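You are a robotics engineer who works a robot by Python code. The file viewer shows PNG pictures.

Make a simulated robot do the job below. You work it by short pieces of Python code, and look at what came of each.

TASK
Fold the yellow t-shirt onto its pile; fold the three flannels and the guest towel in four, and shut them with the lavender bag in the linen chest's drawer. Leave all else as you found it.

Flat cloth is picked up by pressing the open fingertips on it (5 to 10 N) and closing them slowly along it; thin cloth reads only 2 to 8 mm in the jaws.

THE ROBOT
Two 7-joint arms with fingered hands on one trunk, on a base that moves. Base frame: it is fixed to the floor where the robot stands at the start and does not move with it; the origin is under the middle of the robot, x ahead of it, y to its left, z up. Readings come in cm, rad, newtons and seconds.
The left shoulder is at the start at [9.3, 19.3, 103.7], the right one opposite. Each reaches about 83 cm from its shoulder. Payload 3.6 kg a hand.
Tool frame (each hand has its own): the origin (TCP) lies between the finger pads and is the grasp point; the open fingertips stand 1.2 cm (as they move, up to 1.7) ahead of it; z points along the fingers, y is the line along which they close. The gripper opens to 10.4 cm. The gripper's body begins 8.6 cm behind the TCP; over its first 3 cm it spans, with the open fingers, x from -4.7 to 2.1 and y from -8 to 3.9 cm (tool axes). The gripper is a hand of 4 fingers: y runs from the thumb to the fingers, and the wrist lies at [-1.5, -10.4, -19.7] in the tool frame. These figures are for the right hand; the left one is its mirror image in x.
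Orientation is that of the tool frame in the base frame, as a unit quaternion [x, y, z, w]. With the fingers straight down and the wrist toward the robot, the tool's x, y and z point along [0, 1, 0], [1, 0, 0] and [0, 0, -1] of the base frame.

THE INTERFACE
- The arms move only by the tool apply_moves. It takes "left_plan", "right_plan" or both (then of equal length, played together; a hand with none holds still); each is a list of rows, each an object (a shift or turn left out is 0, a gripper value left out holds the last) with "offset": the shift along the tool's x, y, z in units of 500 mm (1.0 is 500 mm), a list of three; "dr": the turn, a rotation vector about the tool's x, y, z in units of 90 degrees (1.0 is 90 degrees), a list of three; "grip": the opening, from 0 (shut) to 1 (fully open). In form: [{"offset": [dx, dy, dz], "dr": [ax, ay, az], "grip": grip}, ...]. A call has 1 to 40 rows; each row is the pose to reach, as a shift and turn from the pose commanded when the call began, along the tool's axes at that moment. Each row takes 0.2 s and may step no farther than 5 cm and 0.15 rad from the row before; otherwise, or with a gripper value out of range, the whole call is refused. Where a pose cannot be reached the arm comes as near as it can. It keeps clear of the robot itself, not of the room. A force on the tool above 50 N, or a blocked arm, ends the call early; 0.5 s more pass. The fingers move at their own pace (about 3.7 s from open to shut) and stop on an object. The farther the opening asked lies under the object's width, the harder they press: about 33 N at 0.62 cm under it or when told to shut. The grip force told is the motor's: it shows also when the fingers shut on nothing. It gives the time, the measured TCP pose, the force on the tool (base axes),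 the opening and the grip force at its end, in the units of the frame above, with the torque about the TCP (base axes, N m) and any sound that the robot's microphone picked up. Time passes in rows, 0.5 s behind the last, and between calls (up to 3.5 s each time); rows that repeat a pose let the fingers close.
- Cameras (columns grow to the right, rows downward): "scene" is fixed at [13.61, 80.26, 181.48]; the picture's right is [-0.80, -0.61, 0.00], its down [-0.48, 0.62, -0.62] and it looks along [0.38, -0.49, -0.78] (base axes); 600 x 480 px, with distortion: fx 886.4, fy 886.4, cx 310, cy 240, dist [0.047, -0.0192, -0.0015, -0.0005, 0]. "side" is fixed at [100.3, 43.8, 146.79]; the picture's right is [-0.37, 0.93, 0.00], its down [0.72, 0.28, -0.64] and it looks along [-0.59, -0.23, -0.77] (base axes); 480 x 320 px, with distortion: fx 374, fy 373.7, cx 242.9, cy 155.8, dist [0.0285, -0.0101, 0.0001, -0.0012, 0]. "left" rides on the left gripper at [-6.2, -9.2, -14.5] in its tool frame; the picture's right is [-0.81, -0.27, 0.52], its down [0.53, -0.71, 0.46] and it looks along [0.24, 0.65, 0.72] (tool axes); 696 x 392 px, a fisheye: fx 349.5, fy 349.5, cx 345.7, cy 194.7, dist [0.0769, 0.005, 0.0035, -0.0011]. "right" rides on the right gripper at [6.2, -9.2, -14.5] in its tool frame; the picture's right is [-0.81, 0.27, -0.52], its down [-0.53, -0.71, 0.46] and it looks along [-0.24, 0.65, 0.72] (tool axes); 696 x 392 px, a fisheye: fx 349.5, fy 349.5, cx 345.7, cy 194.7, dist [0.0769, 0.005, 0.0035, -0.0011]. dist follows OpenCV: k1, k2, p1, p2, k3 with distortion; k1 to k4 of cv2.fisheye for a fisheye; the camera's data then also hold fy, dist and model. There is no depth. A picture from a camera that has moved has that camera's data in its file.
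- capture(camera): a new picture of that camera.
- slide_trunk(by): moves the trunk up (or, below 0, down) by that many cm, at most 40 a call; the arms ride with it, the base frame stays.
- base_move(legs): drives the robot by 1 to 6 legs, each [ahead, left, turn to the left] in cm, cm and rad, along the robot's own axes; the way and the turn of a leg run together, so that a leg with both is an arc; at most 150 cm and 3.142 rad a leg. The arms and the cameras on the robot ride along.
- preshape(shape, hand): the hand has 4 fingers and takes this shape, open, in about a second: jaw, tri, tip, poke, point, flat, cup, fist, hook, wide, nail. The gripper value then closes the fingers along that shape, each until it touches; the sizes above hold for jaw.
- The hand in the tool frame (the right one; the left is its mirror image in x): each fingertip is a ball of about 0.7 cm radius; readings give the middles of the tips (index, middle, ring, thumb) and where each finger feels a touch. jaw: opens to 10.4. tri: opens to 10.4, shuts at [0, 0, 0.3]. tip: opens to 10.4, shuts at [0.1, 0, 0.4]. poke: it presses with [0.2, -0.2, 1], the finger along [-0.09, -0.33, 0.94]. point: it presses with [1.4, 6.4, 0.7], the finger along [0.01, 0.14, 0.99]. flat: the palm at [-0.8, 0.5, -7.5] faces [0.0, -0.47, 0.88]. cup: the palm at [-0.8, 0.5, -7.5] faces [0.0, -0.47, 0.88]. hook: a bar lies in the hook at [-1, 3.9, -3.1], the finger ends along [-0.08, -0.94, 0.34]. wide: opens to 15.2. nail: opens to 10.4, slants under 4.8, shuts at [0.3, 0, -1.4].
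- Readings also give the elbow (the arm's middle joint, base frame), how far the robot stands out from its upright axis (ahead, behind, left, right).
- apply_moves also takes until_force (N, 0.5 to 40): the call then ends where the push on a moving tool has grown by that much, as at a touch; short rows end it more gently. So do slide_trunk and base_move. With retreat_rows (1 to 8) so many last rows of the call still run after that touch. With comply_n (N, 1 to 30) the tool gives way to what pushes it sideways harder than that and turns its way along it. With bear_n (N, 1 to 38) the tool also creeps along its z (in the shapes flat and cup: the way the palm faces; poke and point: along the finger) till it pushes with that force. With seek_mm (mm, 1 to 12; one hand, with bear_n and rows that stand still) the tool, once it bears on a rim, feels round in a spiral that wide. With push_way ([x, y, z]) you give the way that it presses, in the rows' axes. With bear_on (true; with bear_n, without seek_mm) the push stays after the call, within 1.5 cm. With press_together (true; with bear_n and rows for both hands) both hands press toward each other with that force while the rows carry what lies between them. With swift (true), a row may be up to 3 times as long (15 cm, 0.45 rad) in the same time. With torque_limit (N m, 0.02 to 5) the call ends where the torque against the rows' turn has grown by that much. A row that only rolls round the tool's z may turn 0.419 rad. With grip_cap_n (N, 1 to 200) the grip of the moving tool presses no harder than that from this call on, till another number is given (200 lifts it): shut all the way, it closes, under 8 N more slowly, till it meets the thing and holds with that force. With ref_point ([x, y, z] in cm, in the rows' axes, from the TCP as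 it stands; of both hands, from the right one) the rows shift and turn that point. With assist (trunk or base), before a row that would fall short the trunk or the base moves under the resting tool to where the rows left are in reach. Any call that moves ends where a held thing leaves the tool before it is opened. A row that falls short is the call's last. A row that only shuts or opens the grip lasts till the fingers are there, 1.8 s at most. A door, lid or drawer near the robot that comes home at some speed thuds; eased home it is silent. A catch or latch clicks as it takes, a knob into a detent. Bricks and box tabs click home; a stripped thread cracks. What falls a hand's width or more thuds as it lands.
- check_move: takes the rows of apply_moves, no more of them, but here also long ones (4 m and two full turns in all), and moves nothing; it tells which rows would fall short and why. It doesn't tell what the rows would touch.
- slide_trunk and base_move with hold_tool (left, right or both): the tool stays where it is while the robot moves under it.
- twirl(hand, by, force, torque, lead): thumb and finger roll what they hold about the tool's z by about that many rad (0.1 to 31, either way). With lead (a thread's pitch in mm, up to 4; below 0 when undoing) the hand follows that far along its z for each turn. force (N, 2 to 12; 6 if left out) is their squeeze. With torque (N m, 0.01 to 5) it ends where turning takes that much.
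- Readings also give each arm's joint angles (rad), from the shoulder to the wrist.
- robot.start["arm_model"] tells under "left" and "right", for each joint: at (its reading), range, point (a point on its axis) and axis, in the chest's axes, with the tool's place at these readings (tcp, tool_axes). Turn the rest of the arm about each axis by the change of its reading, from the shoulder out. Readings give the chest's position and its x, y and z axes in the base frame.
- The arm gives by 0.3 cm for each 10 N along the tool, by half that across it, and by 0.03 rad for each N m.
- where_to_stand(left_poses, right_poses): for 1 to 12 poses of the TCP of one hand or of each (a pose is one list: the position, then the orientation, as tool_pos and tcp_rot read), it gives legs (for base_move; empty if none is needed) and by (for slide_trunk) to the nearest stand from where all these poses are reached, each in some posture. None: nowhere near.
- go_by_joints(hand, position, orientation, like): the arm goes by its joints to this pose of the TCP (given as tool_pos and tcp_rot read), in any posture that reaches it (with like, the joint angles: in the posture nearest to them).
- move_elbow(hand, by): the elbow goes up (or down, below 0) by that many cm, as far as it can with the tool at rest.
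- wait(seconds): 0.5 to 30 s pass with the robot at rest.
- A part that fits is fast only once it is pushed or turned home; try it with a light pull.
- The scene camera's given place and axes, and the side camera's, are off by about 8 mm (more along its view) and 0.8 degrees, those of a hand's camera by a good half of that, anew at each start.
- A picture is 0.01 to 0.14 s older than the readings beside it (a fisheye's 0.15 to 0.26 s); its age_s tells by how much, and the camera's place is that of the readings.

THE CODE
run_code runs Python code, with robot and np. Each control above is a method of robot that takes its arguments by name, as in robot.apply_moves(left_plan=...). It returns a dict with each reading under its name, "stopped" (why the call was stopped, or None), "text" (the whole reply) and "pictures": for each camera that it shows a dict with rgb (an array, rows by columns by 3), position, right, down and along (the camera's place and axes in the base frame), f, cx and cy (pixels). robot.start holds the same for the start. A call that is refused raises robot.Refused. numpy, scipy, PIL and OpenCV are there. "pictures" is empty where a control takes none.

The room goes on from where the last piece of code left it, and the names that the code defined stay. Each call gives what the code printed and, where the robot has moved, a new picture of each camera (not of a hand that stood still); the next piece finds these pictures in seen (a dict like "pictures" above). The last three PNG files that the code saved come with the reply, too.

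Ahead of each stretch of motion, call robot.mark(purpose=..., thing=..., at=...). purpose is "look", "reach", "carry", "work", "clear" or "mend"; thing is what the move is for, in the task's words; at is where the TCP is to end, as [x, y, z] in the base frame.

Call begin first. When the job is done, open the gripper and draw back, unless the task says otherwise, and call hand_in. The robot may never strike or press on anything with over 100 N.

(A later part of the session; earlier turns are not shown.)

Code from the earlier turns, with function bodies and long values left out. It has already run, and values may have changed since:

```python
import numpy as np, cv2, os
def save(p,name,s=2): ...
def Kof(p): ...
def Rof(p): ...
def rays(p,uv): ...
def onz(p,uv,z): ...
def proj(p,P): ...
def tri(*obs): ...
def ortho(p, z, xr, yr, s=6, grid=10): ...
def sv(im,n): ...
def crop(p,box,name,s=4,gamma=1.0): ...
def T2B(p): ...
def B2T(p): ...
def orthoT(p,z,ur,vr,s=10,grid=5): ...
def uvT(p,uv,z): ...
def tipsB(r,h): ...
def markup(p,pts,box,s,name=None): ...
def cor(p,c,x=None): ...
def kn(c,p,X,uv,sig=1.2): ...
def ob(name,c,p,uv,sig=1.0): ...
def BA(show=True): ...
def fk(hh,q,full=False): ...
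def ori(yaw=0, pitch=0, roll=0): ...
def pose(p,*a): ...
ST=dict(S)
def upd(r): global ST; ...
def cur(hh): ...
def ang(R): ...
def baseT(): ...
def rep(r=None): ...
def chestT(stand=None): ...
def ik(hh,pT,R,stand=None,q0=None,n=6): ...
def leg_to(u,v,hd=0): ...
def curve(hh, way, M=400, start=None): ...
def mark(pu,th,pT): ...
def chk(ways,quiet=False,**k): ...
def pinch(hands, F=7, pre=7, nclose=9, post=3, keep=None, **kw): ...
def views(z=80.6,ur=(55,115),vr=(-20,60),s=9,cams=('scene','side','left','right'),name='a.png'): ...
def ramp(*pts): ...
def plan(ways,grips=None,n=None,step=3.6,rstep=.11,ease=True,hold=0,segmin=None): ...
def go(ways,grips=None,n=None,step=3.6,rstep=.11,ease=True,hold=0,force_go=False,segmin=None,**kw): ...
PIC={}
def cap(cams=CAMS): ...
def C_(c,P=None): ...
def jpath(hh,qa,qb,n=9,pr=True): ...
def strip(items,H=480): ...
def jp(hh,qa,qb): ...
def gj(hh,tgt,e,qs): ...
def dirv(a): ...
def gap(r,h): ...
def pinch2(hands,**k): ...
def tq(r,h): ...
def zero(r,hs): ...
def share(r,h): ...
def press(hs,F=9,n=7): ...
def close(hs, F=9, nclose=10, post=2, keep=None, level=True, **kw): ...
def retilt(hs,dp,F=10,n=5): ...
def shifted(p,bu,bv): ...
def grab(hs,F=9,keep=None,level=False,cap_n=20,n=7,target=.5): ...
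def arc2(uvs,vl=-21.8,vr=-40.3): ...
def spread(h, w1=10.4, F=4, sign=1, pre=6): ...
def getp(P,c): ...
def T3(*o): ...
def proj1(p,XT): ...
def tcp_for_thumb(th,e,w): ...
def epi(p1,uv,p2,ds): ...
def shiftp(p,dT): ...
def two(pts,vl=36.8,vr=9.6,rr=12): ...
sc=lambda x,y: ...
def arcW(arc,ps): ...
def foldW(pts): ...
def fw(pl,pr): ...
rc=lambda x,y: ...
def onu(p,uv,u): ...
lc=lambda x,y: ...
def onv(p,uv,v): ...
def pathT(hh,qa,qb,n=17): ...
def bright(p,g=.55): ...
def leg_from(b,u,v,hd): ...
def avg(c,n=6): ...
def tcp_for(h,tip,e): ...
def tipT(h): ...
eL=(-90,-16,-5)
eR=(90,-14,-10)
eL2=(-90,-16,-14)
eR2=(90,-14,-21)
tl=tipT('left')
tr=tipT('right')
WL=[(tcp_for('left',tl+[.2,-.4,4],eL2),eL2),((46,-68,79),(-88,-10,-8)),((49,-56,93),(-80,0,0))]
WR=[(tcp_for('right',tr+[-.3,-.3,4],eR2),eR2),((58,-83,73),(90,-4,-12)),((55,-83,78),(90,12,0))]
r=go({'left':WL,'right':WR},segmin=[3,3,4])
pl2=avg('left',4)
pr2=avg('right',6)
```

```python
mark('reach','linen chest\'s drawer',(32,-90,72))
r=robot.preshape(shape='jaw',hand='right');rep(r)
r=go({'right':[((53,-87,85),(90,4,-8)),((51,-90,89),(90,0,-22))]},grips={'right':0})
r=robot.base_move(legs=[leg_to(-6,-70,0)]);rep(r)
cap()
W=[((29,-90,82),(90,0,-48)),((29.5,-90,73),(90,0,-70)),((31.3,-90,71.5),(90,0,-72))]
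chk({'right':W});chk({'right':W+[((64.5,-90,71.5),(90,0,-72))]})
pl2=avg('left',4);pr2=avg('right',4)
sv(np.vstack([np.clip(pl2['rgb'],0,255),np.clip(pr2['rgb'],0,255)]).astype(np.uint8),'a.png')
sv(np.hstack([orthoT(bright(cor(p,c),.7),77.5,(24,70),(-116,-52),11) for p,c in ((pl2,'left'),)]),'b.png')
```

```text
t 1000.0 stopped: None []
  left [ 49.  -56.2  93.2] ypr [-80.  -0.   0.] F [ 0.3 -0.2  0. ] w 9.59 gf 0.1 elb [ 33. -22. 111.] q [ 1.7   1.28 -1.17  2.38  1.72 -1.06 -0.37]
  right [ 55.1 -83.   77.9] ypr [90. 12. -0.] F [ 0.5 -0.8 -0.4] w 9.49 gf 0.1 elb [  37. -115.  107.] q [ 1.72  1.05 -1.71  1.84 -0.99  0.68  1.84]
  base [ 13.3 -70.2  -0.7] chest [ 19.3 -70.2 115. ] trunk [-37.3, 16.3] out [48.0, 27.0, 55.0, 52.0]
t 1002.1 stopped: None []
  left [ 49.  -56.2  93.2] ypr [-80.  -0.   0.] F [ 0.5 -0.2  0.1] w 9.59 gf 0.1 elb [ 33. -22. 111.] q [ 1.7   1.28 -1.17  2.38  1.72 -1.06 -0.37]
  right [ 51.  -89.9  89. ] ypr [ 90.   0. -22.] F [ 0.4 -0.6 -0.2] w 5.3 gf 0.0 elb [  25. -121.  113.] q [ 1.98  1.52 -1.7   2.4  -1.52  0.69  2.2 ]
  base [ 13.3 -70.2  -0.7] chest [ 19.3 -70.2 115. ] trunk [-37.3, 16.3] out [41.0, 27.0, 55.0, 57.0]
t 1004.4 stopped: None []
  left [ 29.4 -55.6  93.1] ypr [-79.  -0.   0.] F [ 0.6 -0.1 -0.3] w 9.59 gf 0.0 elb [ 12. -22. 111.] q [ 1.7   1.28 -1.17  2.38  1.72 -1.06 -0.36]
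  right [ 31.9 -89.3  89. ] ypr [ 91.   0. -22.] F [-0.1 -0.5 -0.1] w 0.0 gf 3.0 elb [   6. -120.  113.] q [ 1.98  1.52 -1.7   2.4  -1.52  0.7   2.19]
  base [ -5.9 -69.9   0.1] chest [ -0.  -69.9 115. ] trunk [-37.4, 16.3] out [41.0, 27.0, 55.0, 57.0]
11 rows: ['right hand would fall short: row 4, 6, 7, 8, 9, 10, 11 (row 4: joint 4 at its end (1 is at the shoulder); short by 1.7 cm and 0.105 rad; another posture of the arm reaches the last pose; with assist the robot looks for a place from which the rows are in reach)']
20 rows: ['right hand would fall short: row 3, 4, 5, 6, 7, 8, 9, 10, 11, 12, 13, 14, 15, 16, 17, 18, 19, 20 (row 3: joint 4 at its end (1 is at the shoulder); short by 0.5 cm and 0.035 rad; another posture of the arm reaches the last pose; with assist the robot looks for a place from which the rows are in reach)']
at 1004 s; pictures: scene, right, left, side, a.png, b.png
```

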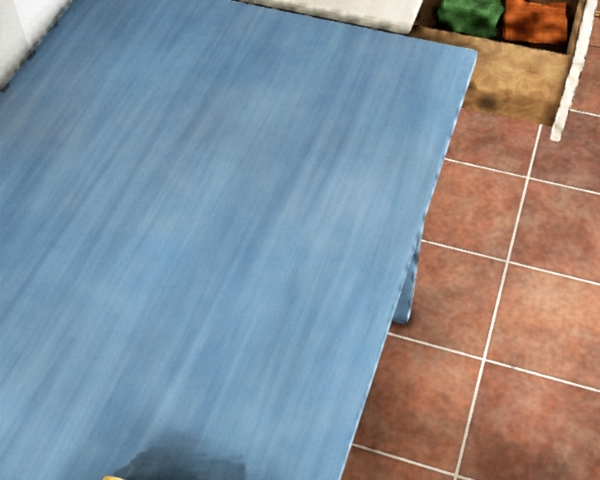

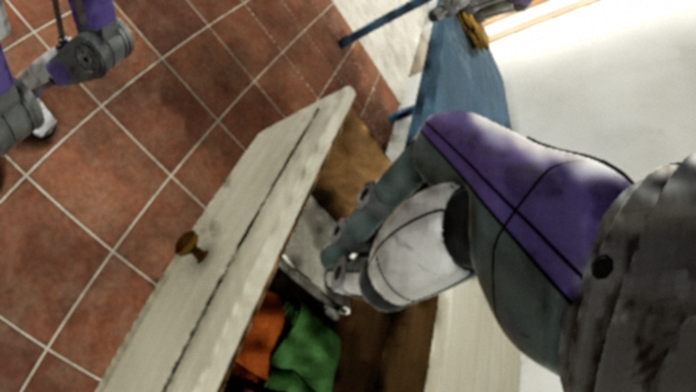

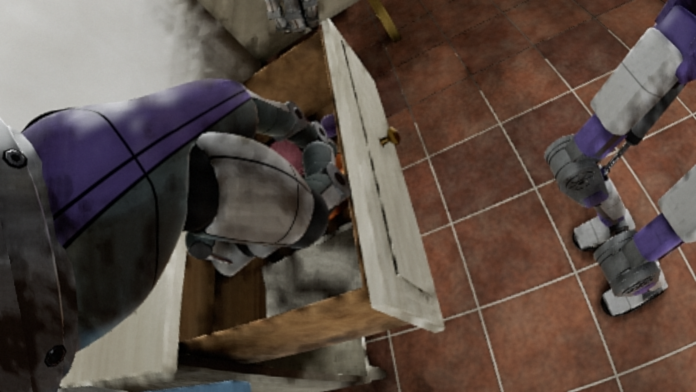

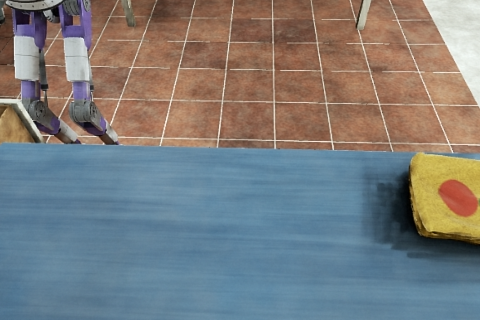

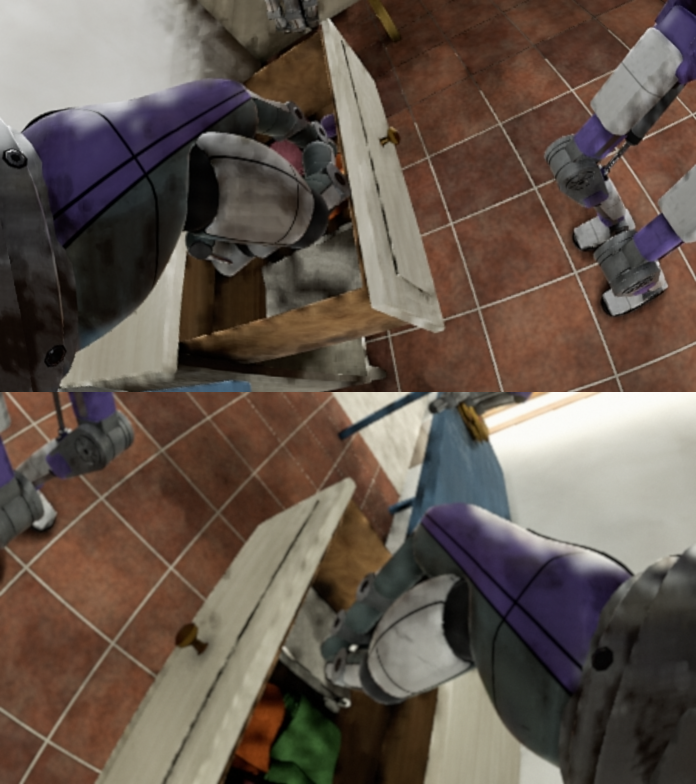

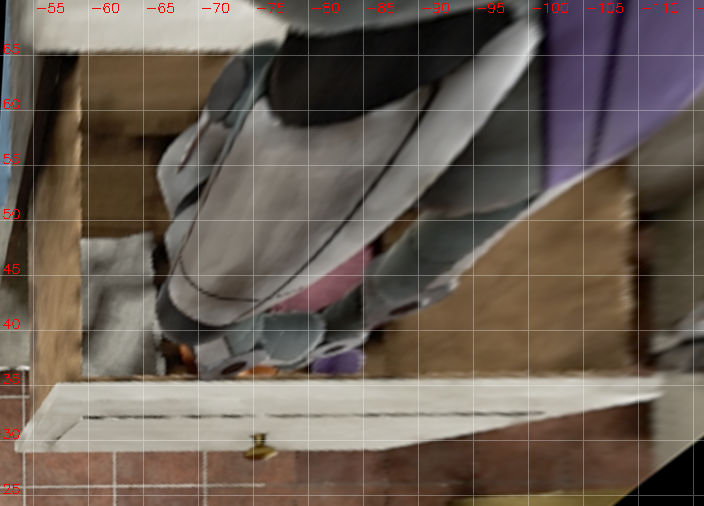

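```python
for e in [(90,0,-50),(90,0,-62),(90,0,-72),(45,35,-30),(10,50,0)]:
    e=np.array(e,float);e0=np.array((90,0,-22.))
    W=[((28.5,-92,80),tuple(e0+(e-e0)*0.0)),((28,-92,73),tuple(e0+(e-e0)*.45)),((30,-91.5,71.5),tuple(e))]
    print(e);chk({'right':W});chk({'right':W+[((64.5,-91.5,71.5),tuple(e))]})
    q=np.array(ST['right_joint angles'])
    for p,ee in W+[((47,-91.5,71.5),tuple(e)),((64.5,-91.5,71.5),tuple(e))]:
        er,q,el=ik('right',p,ori(*ee),None,q,1);print('   ',er,q,el)
```

```text
[ 90.   0. -50.]
10 rows: ['every row is in reach']
20 rows: ['every row is in reach']
    0.0 [ 1.79  1.57 -1.89  2.34 -1.67  0.43  2.03] [   4. -120.  112.]
    0.0 [ 0.67  1.47 -1.09  2.23 -2.82  0.11  2.8 ] [   4. -120.  108.]
    0.0 [-0.01  1.18 -0.41  2.12 -2.85  0.03  2.41] [  -2. -118.  102.]
    0.0 [ 0.66  0.88 -0.56  1.69 -1.62  0.43  1.23] [   7. -112.   94.]
    0.0 [ 1.23  0.42 -0.48  0.77 -1.51  0.79  0.74] [  23. -100.   93.]
[ 90.   0. -62.]
12 rows: ['every row is in reach']
22 rows: ['every row is in reach']
    0.0 [ 1.79  1.57 -1.89  2.34 -1.67  0.43  2.03] [   4. -120.  112.]
    0.0 [ 1.71  1.45 -2.27  2.23 -1.11 -0.24  1.04] [   7. -120.  110.]
    0.0 [ 1.5   1.26 -2.3   2.05 -1.57 -0.77  1.19] [  10. -118.  106.]
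    0.0 [ 1.7   1.02 -2.19  1.67 -1.58 -0.54  1.58] [  18. -114.  105.]
    0.0 [ 1.75  0.54 -2.28  0.82 -2.03 -0.61  2.49] [  27. -103.  103.]
[ 90.   0. -72.]
13 rows: ['every row is in reach']
24 rows: ['every row is in reach']
    0.0 [ 1.79  1.57 -1.89  2.34 -1.67  0.43  2.03] [   4. -120.  112.]
    0.0 [ 1.55  1.45 -2.15  2.22 -1.29 -0.32  1.13] [   6. -120.  109.]
    0.0 [ 1.3   1.21 -2.18  1.95 -1.69 -0.94  1.15] [  10. -117.  103.]
    0.0 [ 1.53  1.   -2.07  1.6  -1.66 -0.7   1.49] [  17. -114.  103.]
    0.0 [ 1.63  0.54 -2.16  0.75 -1.95 -0.72  2.25] [  26. -103.  100.]
[ 45.  35. -30.]
14 rows: ['every row is in reach']
25 rows: ['every row is in reach']
    0.0 [ 1.79  1.57 -1.89  2.34 -1.67  0.43  2.03] [   4. -120.  112.]
    0.0 [ 1.5   1.47 -2.07  2.18 -1.49 -0.32  1.86] [   6. -120.  110.]
    0.0 [ 1.16  1.2  -2.02  2.05 -1.4  -1.13  1.89] [   9. -117.  102.]
    0.0 [ 1.4   1.02 -1.87  1.72 -1.21 -0.79  2.03] [  16. -114.  101.]
    0.0 [ 1.56  0.62 -1.85  0.97 -1.49 -0.51  2.6 ] [  25. -105.  100.]
[10. 50.  0.]
21 rows: ['every row is in reach']
31 rows: ['every row is in reach']
    0.0 [ 1.79  1.57 -1.89  2.34 -1.67  0.43  2.03] [   4. -120.  112.]
    0.0 [ 1.47  1.46 -2.07  2.15 -1.57 -0.4   2.25] [   6. -120.  109.]
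    0.0 [ 0.99  1.08 -1.93  1.92 -1.43 -1.43  2.34] [   9. -115.   98.]
    0.0 [ 1.25  0.94 -1.8   1.63 -1.22 -1.09  2.46] [  15. -113.   98.]
    0.0 [ 1.42  0.56 -1.71  0.89 -1.34 -0.74  2.84] [  23. -103.   96.]
at 1004 s; pictures: scene, side
```

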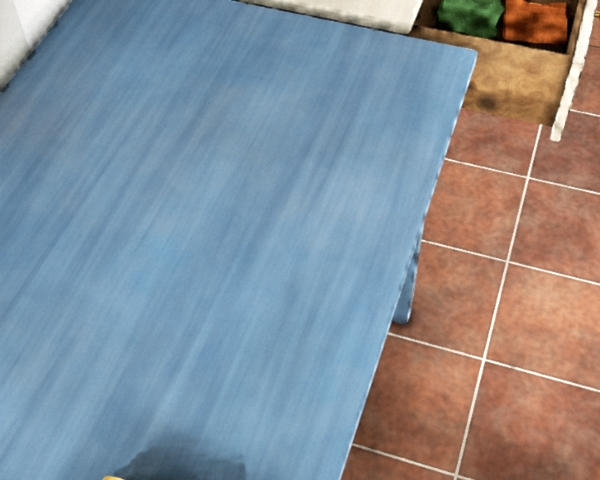

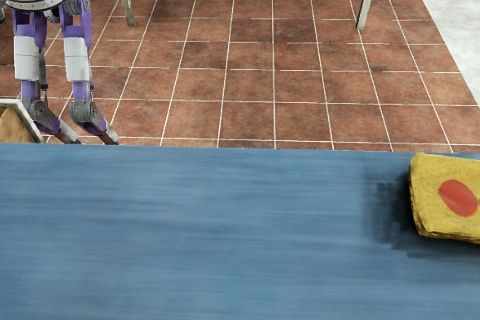

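```python
e=(90,0,-72)
r=go({'right':[((28.5,-92,80),(90,0,-22)),((28,-92,73),(90,0,-45)),((30.5,-91,71),e)]})
r=go({'right':[((34,-91,71),e)]},segmin=[6],ease=False,until_force=4)
print(B2T(tipsB(r,'right')).round(1))
cap()
```

```text
t 1009.8 stopped: None []
  left [ 29.4 -55.6  93.1] ypr [-79.  -0.   0.] F [ 0.4 -0.   0. ] w 9.59 gf 0.1 elb [ 12. -22. 111.] q [ 1.7   1.28 -1.18  2.38  1.72 -1.06 -0.36]
  right [ 30.5 -91.   71. ] ypr [ 90.   0. -72.] F [ 0.2 -0.6  0. ] w 0.0 gf 3.0 elb [ -14. -102.   90.] q [-0.17  0.41  0.1   1.93 -1.13  0.58 -0.02]
  base [ -5.9 -69.9   0.1] chest [ -0. -70. 115.] trunk [-37.4, 16.3] out [40.0, 27.0, 55.0, 38.0]
t 1011.4 stopped: stopped in row 5 (right hand): the force on the tool changed by as much as was asked; the commanded pose now lies on the row's line, as far along as the tool got [('right_touch', [None, None, [-3.06, 0.11, 0.86], None])]
  left [ 29.4 -55.6  93.1] ypr [-79.  -0.   0.] F [ 0.4 -0.   0. ] w 9.59 gf 0.0 elb [ 12. -22. 111.] q [ 1.7   1.28 -1.18  2.38  1.72 -1.06 -0.36]
  right [ 32.1 -91.   71. ] ypr [ 90.   0. -72.] F [-0.7 -0.3 -0.1] w 0.0 gf 3.4 elb [ -13. -103.   90.] q [-0.12  0.43  0.08  1.91 -1.14  0.56  0.01]
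  base [ -5.9 -69.9   0.1] chest [-1.00e-01 -6.99e+01  1.15e+02] trunk [-37.3, 16.3] out [40.0, 27.0, 55.0, 39.0]
[[ 32.3 -90.5  70.2]
 [ 32.8 -90.7  72. ]
 [ 32.9 -90.6  73.6]
 [ 32.3 -91.6  70.9]]
at 1011 s; pictures: scene, right, side
```

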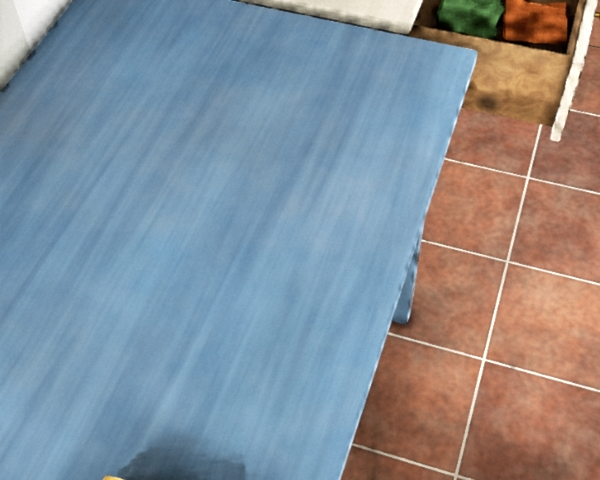

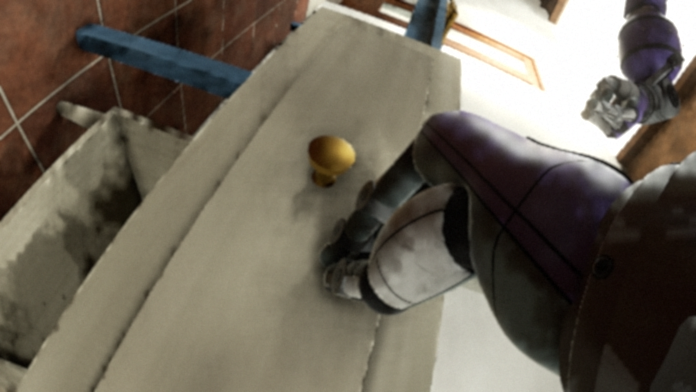

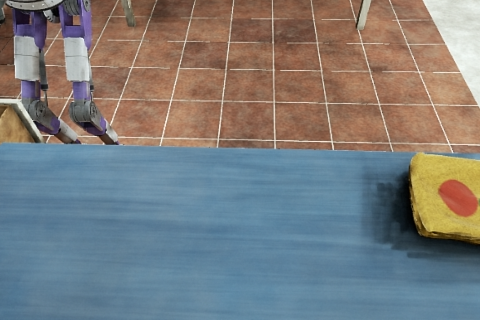

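```python
mark('work','linen chest\'s drawer',(63.9,-90.6,71))
r=go({'right':[((59.8,-90.65,71),e)]},step=1.8)
assert r['stopped'] is None
r=go({'right':[((65.8,-90.6,71),e)]},segmin=[16],ease=False,until_force=9)
print(B2T(tipsB(r,'right')).round(1));print(r['text'][:600])
cap()
crop(PIC['scene'],(330,0,600,140),'a.png',4.5,1)
crop(PIC['left'],(0,0,696,392),'b.png',2,.7)
```

```text
t 1015.3 stopped: None [('right_touch', [None, [-1.1, -0.17, 0.69], [-3.1, -0.25, 0.48], None])]
  left [ 29.3 -55.5  93.2] ypr [-79.  -1.   0.] F [ 0.4 -0.3 -0.1] w 9.59 gf 0.1 elb [ 12. -22. 111.] q [ 1.7   1.28 -1.17  2.38  1.72 -1.06 -0.36]
  right [ 59.4 -90.5  71. ] ypr [ 90.   0. -72.] F [-10.3   1.7   1.5] w 0.0 gf 3.0 elb [  14. -100.   87.] q [ 0.84  0.39 -0.23  1.09 -1.25  0.64  0.15]
  base [ -5.9 -69.9   0.1] chest [-1.00e-01 -6.99e+01  1.15e+02] trunk [-37.3, 16.3] out [67.0, 27.0, 55.0, 38.0]
t 1018.9 stopped: stopped in row 15 (right hand): the force on the tool changed by as much as was asked; the commanded pose now lies on the row's line, as far along as the tool got [('right_touch', [None, None, [-3.05, -0.13, 0.6], None]), ('heard', 'thud')]
  left [ 29.3 -55.5  93.2] ypr [-79.  -0.   0.] F [ 0.2 -0.1 -0.1] w 9.59 gf 0.1 elb [ 12. -22. 111.] q [ 1.7   1.28 -1.17  2.38  1.72 -1.06 -0.36]
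  right [ 64.1 -90.5  70.9] ypr [ 90.  -0. -72.] F [-6.  -0.8  0.5] w 0.0 gf 2.5 elb [ 19. -98.  90.] q [ 1.05  0.31 -0.22  0.76 -1.21  0.72 -0.  ]
  base [ -5.9 -69.9   0.1] chest [-1.00e-01 -6.99e+01  1.15e+02] trunk [-37.3, 16.3] out [72.0, 27.0, 55.0, 37.0]
[[ 64.3 -90.2  70.2]
 [ 64.8 -90.3  71.8]
 [ 64.8 -90.4  73.5]
 [ 64.4 -91.2  70.9]]
time: 1018.9
left_tool_pos: [45.83, -42.97, 93.15]
left_tcp_rot: [0.966, 0.257, 0.0, -0.004]
left_force: [0.2, 0.0, -0.1]
left_torque: [-0.02, 0.04, -0.01]
left_width: 9.59
left_finger_force: 0.1
left_shape: point
left_fingertips: [[-1.35, 6.23, 0.08], [0.87, -0.71, -5.74], [2.47, -0.9, -6.23], [-1.79, 3.03, -2.67]]
left_joint angles: [1.7, 1.281, -1.173, 2.377, 1.716, -1.056, -0.363]
left_elbow: [18.8, -16.3, 110.6]
right_tool_pos: [90.06, -64.72, 70.88]
right_tcp_rot: [-0.137, 0.795, 0.096, 0.583]
right_force: [-5.4, -2.7, 0.5]
right_torque: [0.09, -0.18, 0.16]
right_width: 0.0
right_finger_
at 1019 s; pictures: scene, right, side, a.png, b.png
```

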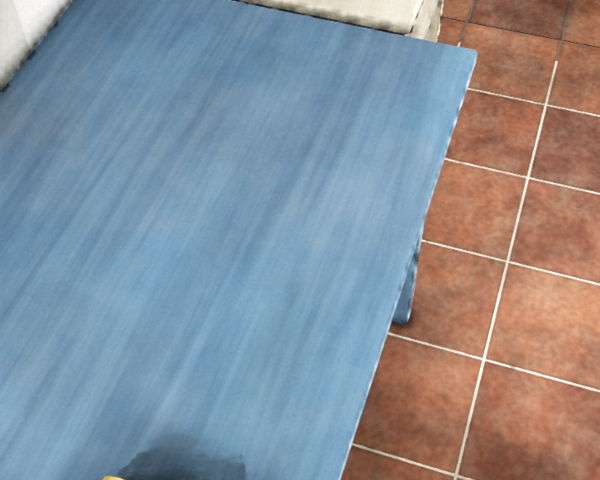

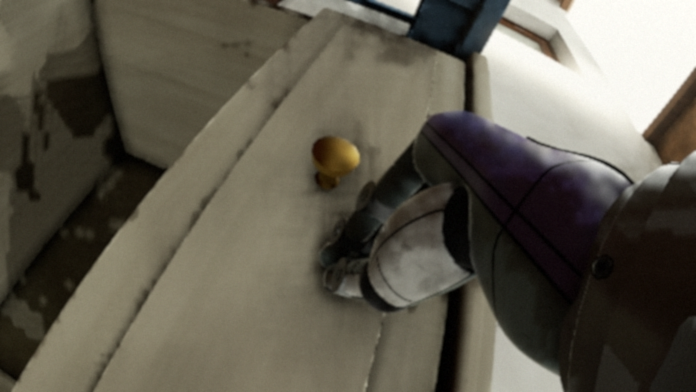

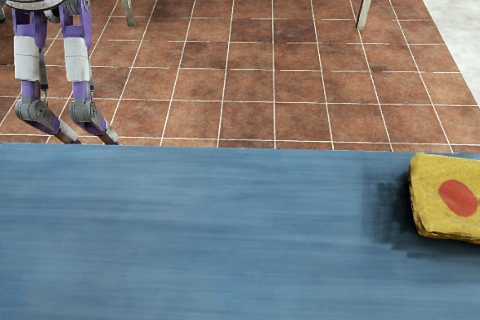

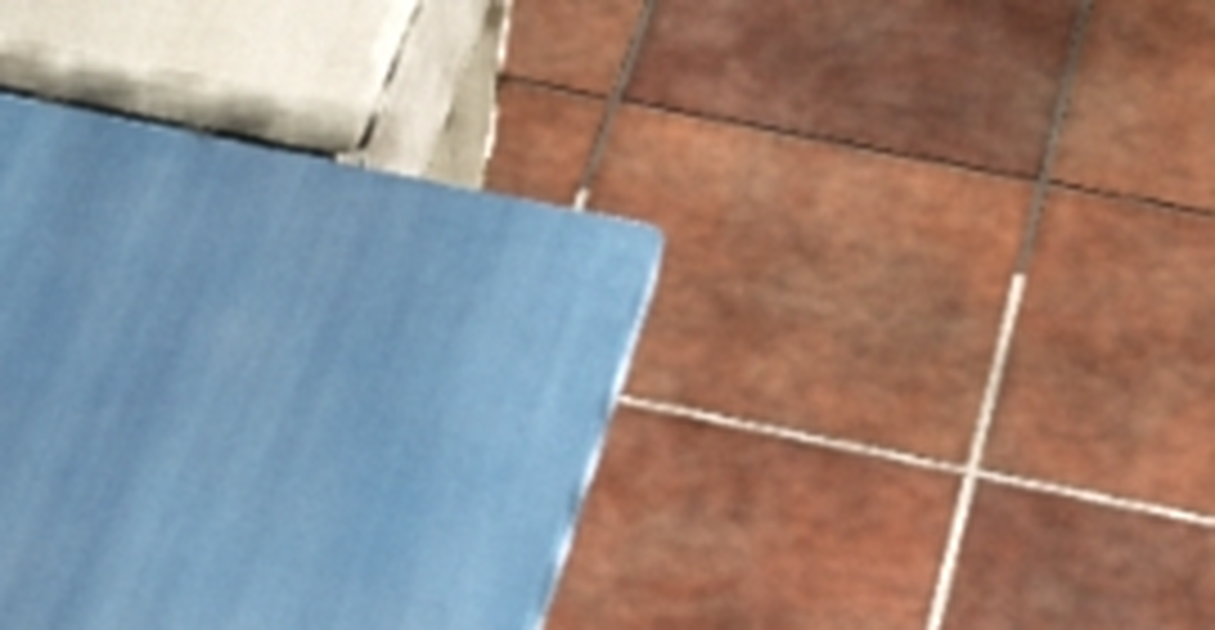

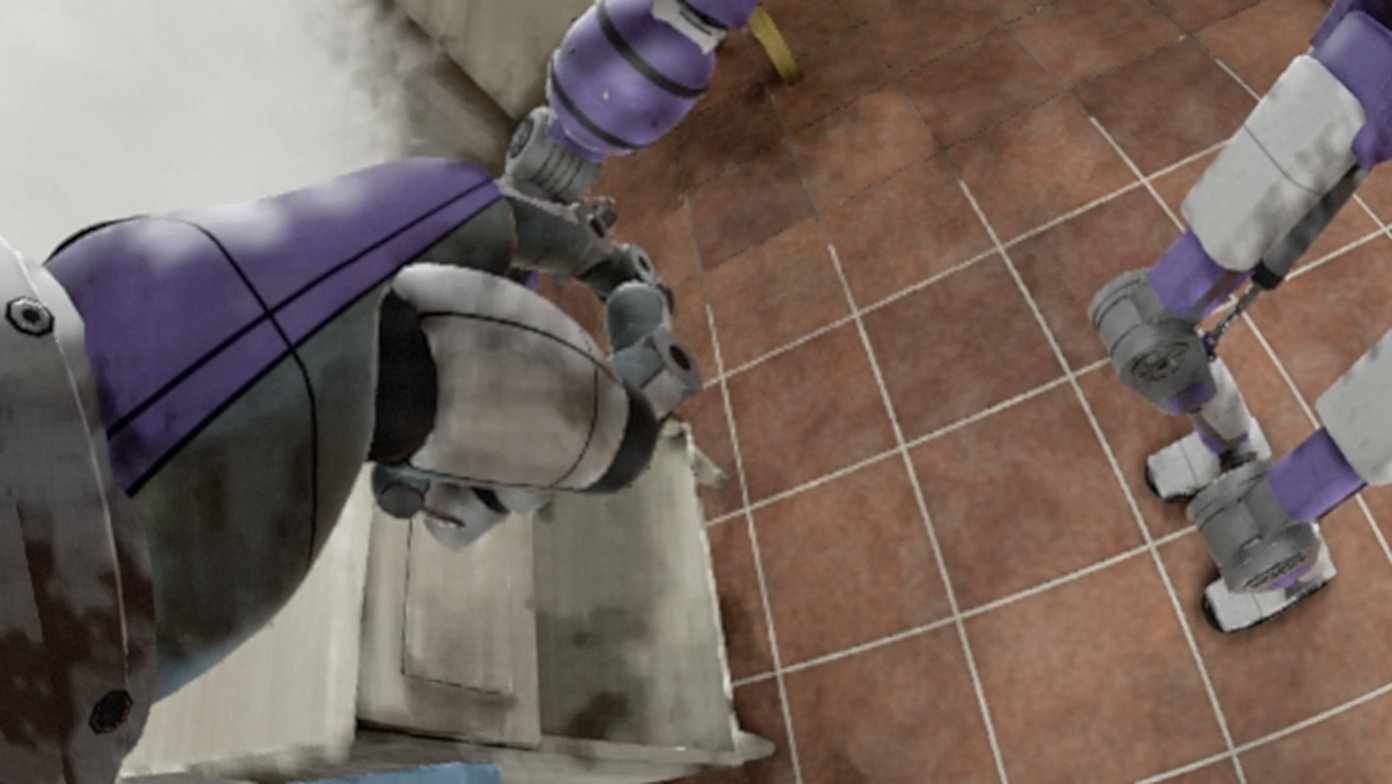

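```python
knob1=C_('right')
mark('clear','linen chest\'s drawer',(44,-90,76))
r=go({'right':[((58,-90.6,71.3),e),((44,-90,76),(90,0,-62))]},grips={'right':ramp((0,0),(.6,0),(1,10.4),(2,10.4))},segmin=[3,6])
r=robot.preshape(shape='jaw',hand='left');rep(r)
cap()
p2=C_('right')
def knobpx(p):
    a=np.asarray(p['rgb']).astype(float);m=(a[...,0]>45)&(a[...,0]>1.25*a[...,1]*.95)&(a[...,1]>2.0*a[...,2])
    from scipy import ndimage as ni
    l,n=ni.label(m);s=ni.sum(m,l,range(1,n+1));return [(int(s[i]),tuple(np.round(ni.center_of_mass(l==i+1)[::-1],1))) for i in np.argsort(-s)[:3]]
print(knobpx(knob1),knobpx(p2))
print('shut knob should be at',proj(knob1,T2B([62.9,-84.3,68.0])),proj(p2,T2B([62.9,-84.3,68.0])))
crop(PIC['right'],(0,0,696,392),'a.png',2,.7)
crop(PIC['side'],(380,130,480,260),'b.png',7,1)
```

```text
t 1021.6 stopped: None []
  left [ 29.4 -55.6  93.1] ypr [-79.  -0.   0.] F [ 0.3 -0.2  0. ] w 9.59 gf 0.2 elb [ 12. -22. 110.] q [ 1.7   1.28 -1.17  2.38  1.72 -1.06 -0.36]
  right [ 44.  -90.   76.2] ypr [ 90.   0. -62.] F [ 0.3 -0.5  0.1] w 10.4 gf 0.0 elb [   2. -113.   93.] q [ 0.4   0.9  -0.38  1.94 -1.76  0.28  1.2 ]
  base [ -5.9 -69.9   0.1] chest [ -0.  -69.9 115. ] trunk [-37.3, 16.3] out [52.0, 27.0, 55.0, 51.0]
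t 1022.5 stopped: None []
  left [ 29.4 -55.6  93.1] ypr [-79.  -0.   0.] F [ 0.5 -0.2  0.1] w 9.23 gf 0.1 elb [ 12. -22. 110.] q [ 1.7   1.28 -1.17  2.38  1.72 -1.06 -0.36]
  right [ 44.  -90.   76.2] ypr [ 90.   0. -62.] F [ 0.3 -0.5  0. ] w 10.4 gf 0.1 elb [   2. -113.   93.] q [ 0.4   0.9  -0.38  1.93 -1.76  0.28  1.2 ]
  base [ -5.9 -69.9   0.1] chest [ -0.  -69.9 115. ] trunk [-37.3, 16.3] out [52.0, 27.0, 55.0, 51.0]
[(1085, (np.float64(335.1), np.float64(159.2))), (13, (np.float64(325.5), np.float64(185.8))), (2, (np.float64(314.0), np.float64(156.5)))] [(412, (np.float64(272.6), np.float64(287.5))), (56, (np.float64(451.6), np.float64(5.6))), (4, (np.float64(448.0), np.float64(4.5)))]
shut knob should be at [[332.71998973 151.26150416]] [[273.96013634 286.74883307]]
at 1023 s; pictures: scene, right, side, a.png, b.png
```

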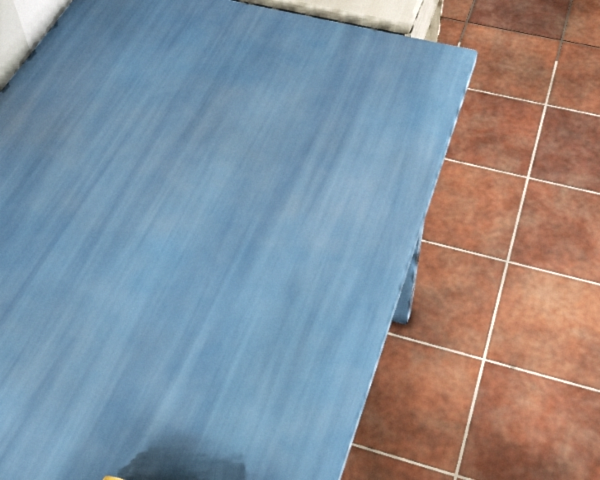

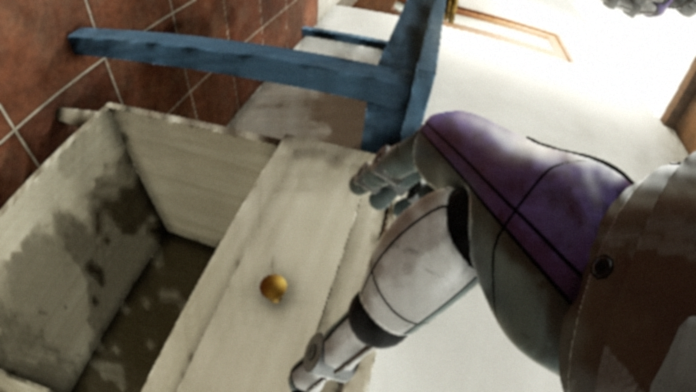

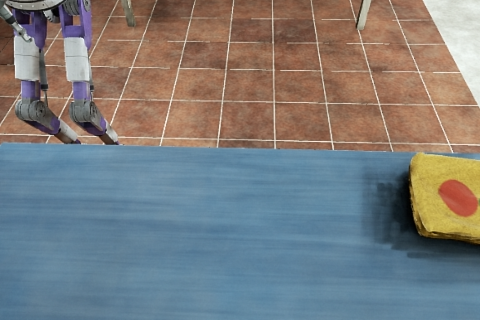

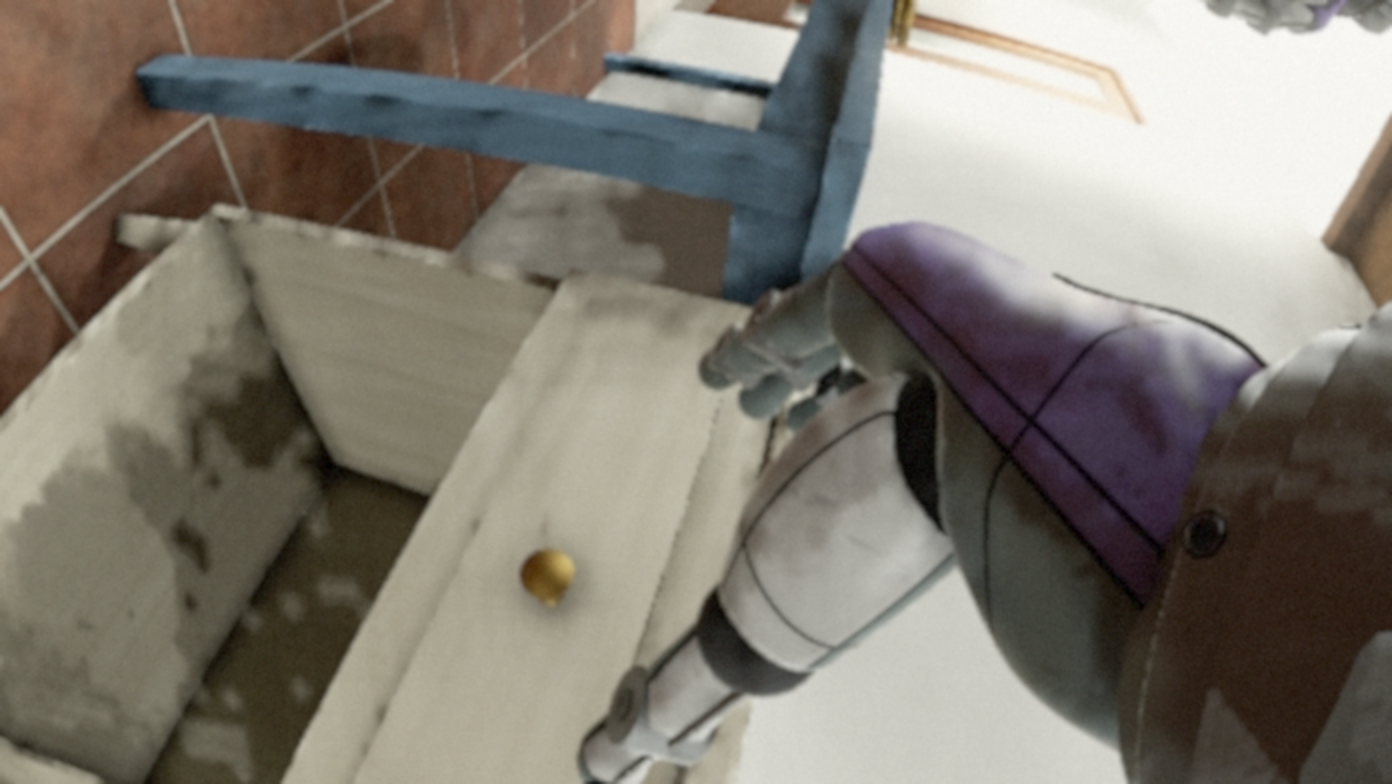

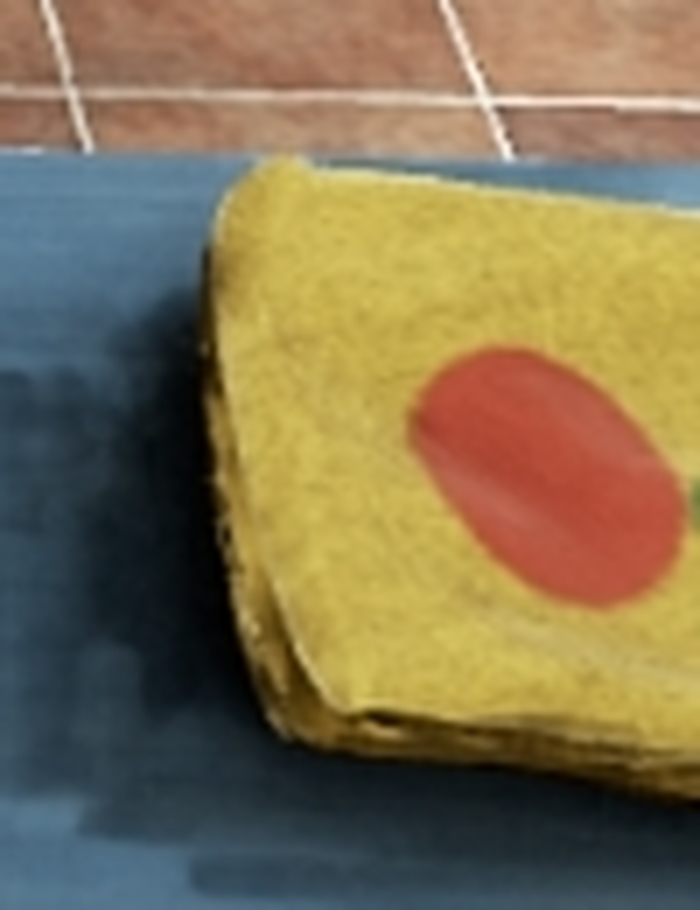

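Request:
hand_in()

```text
Handed in.
```

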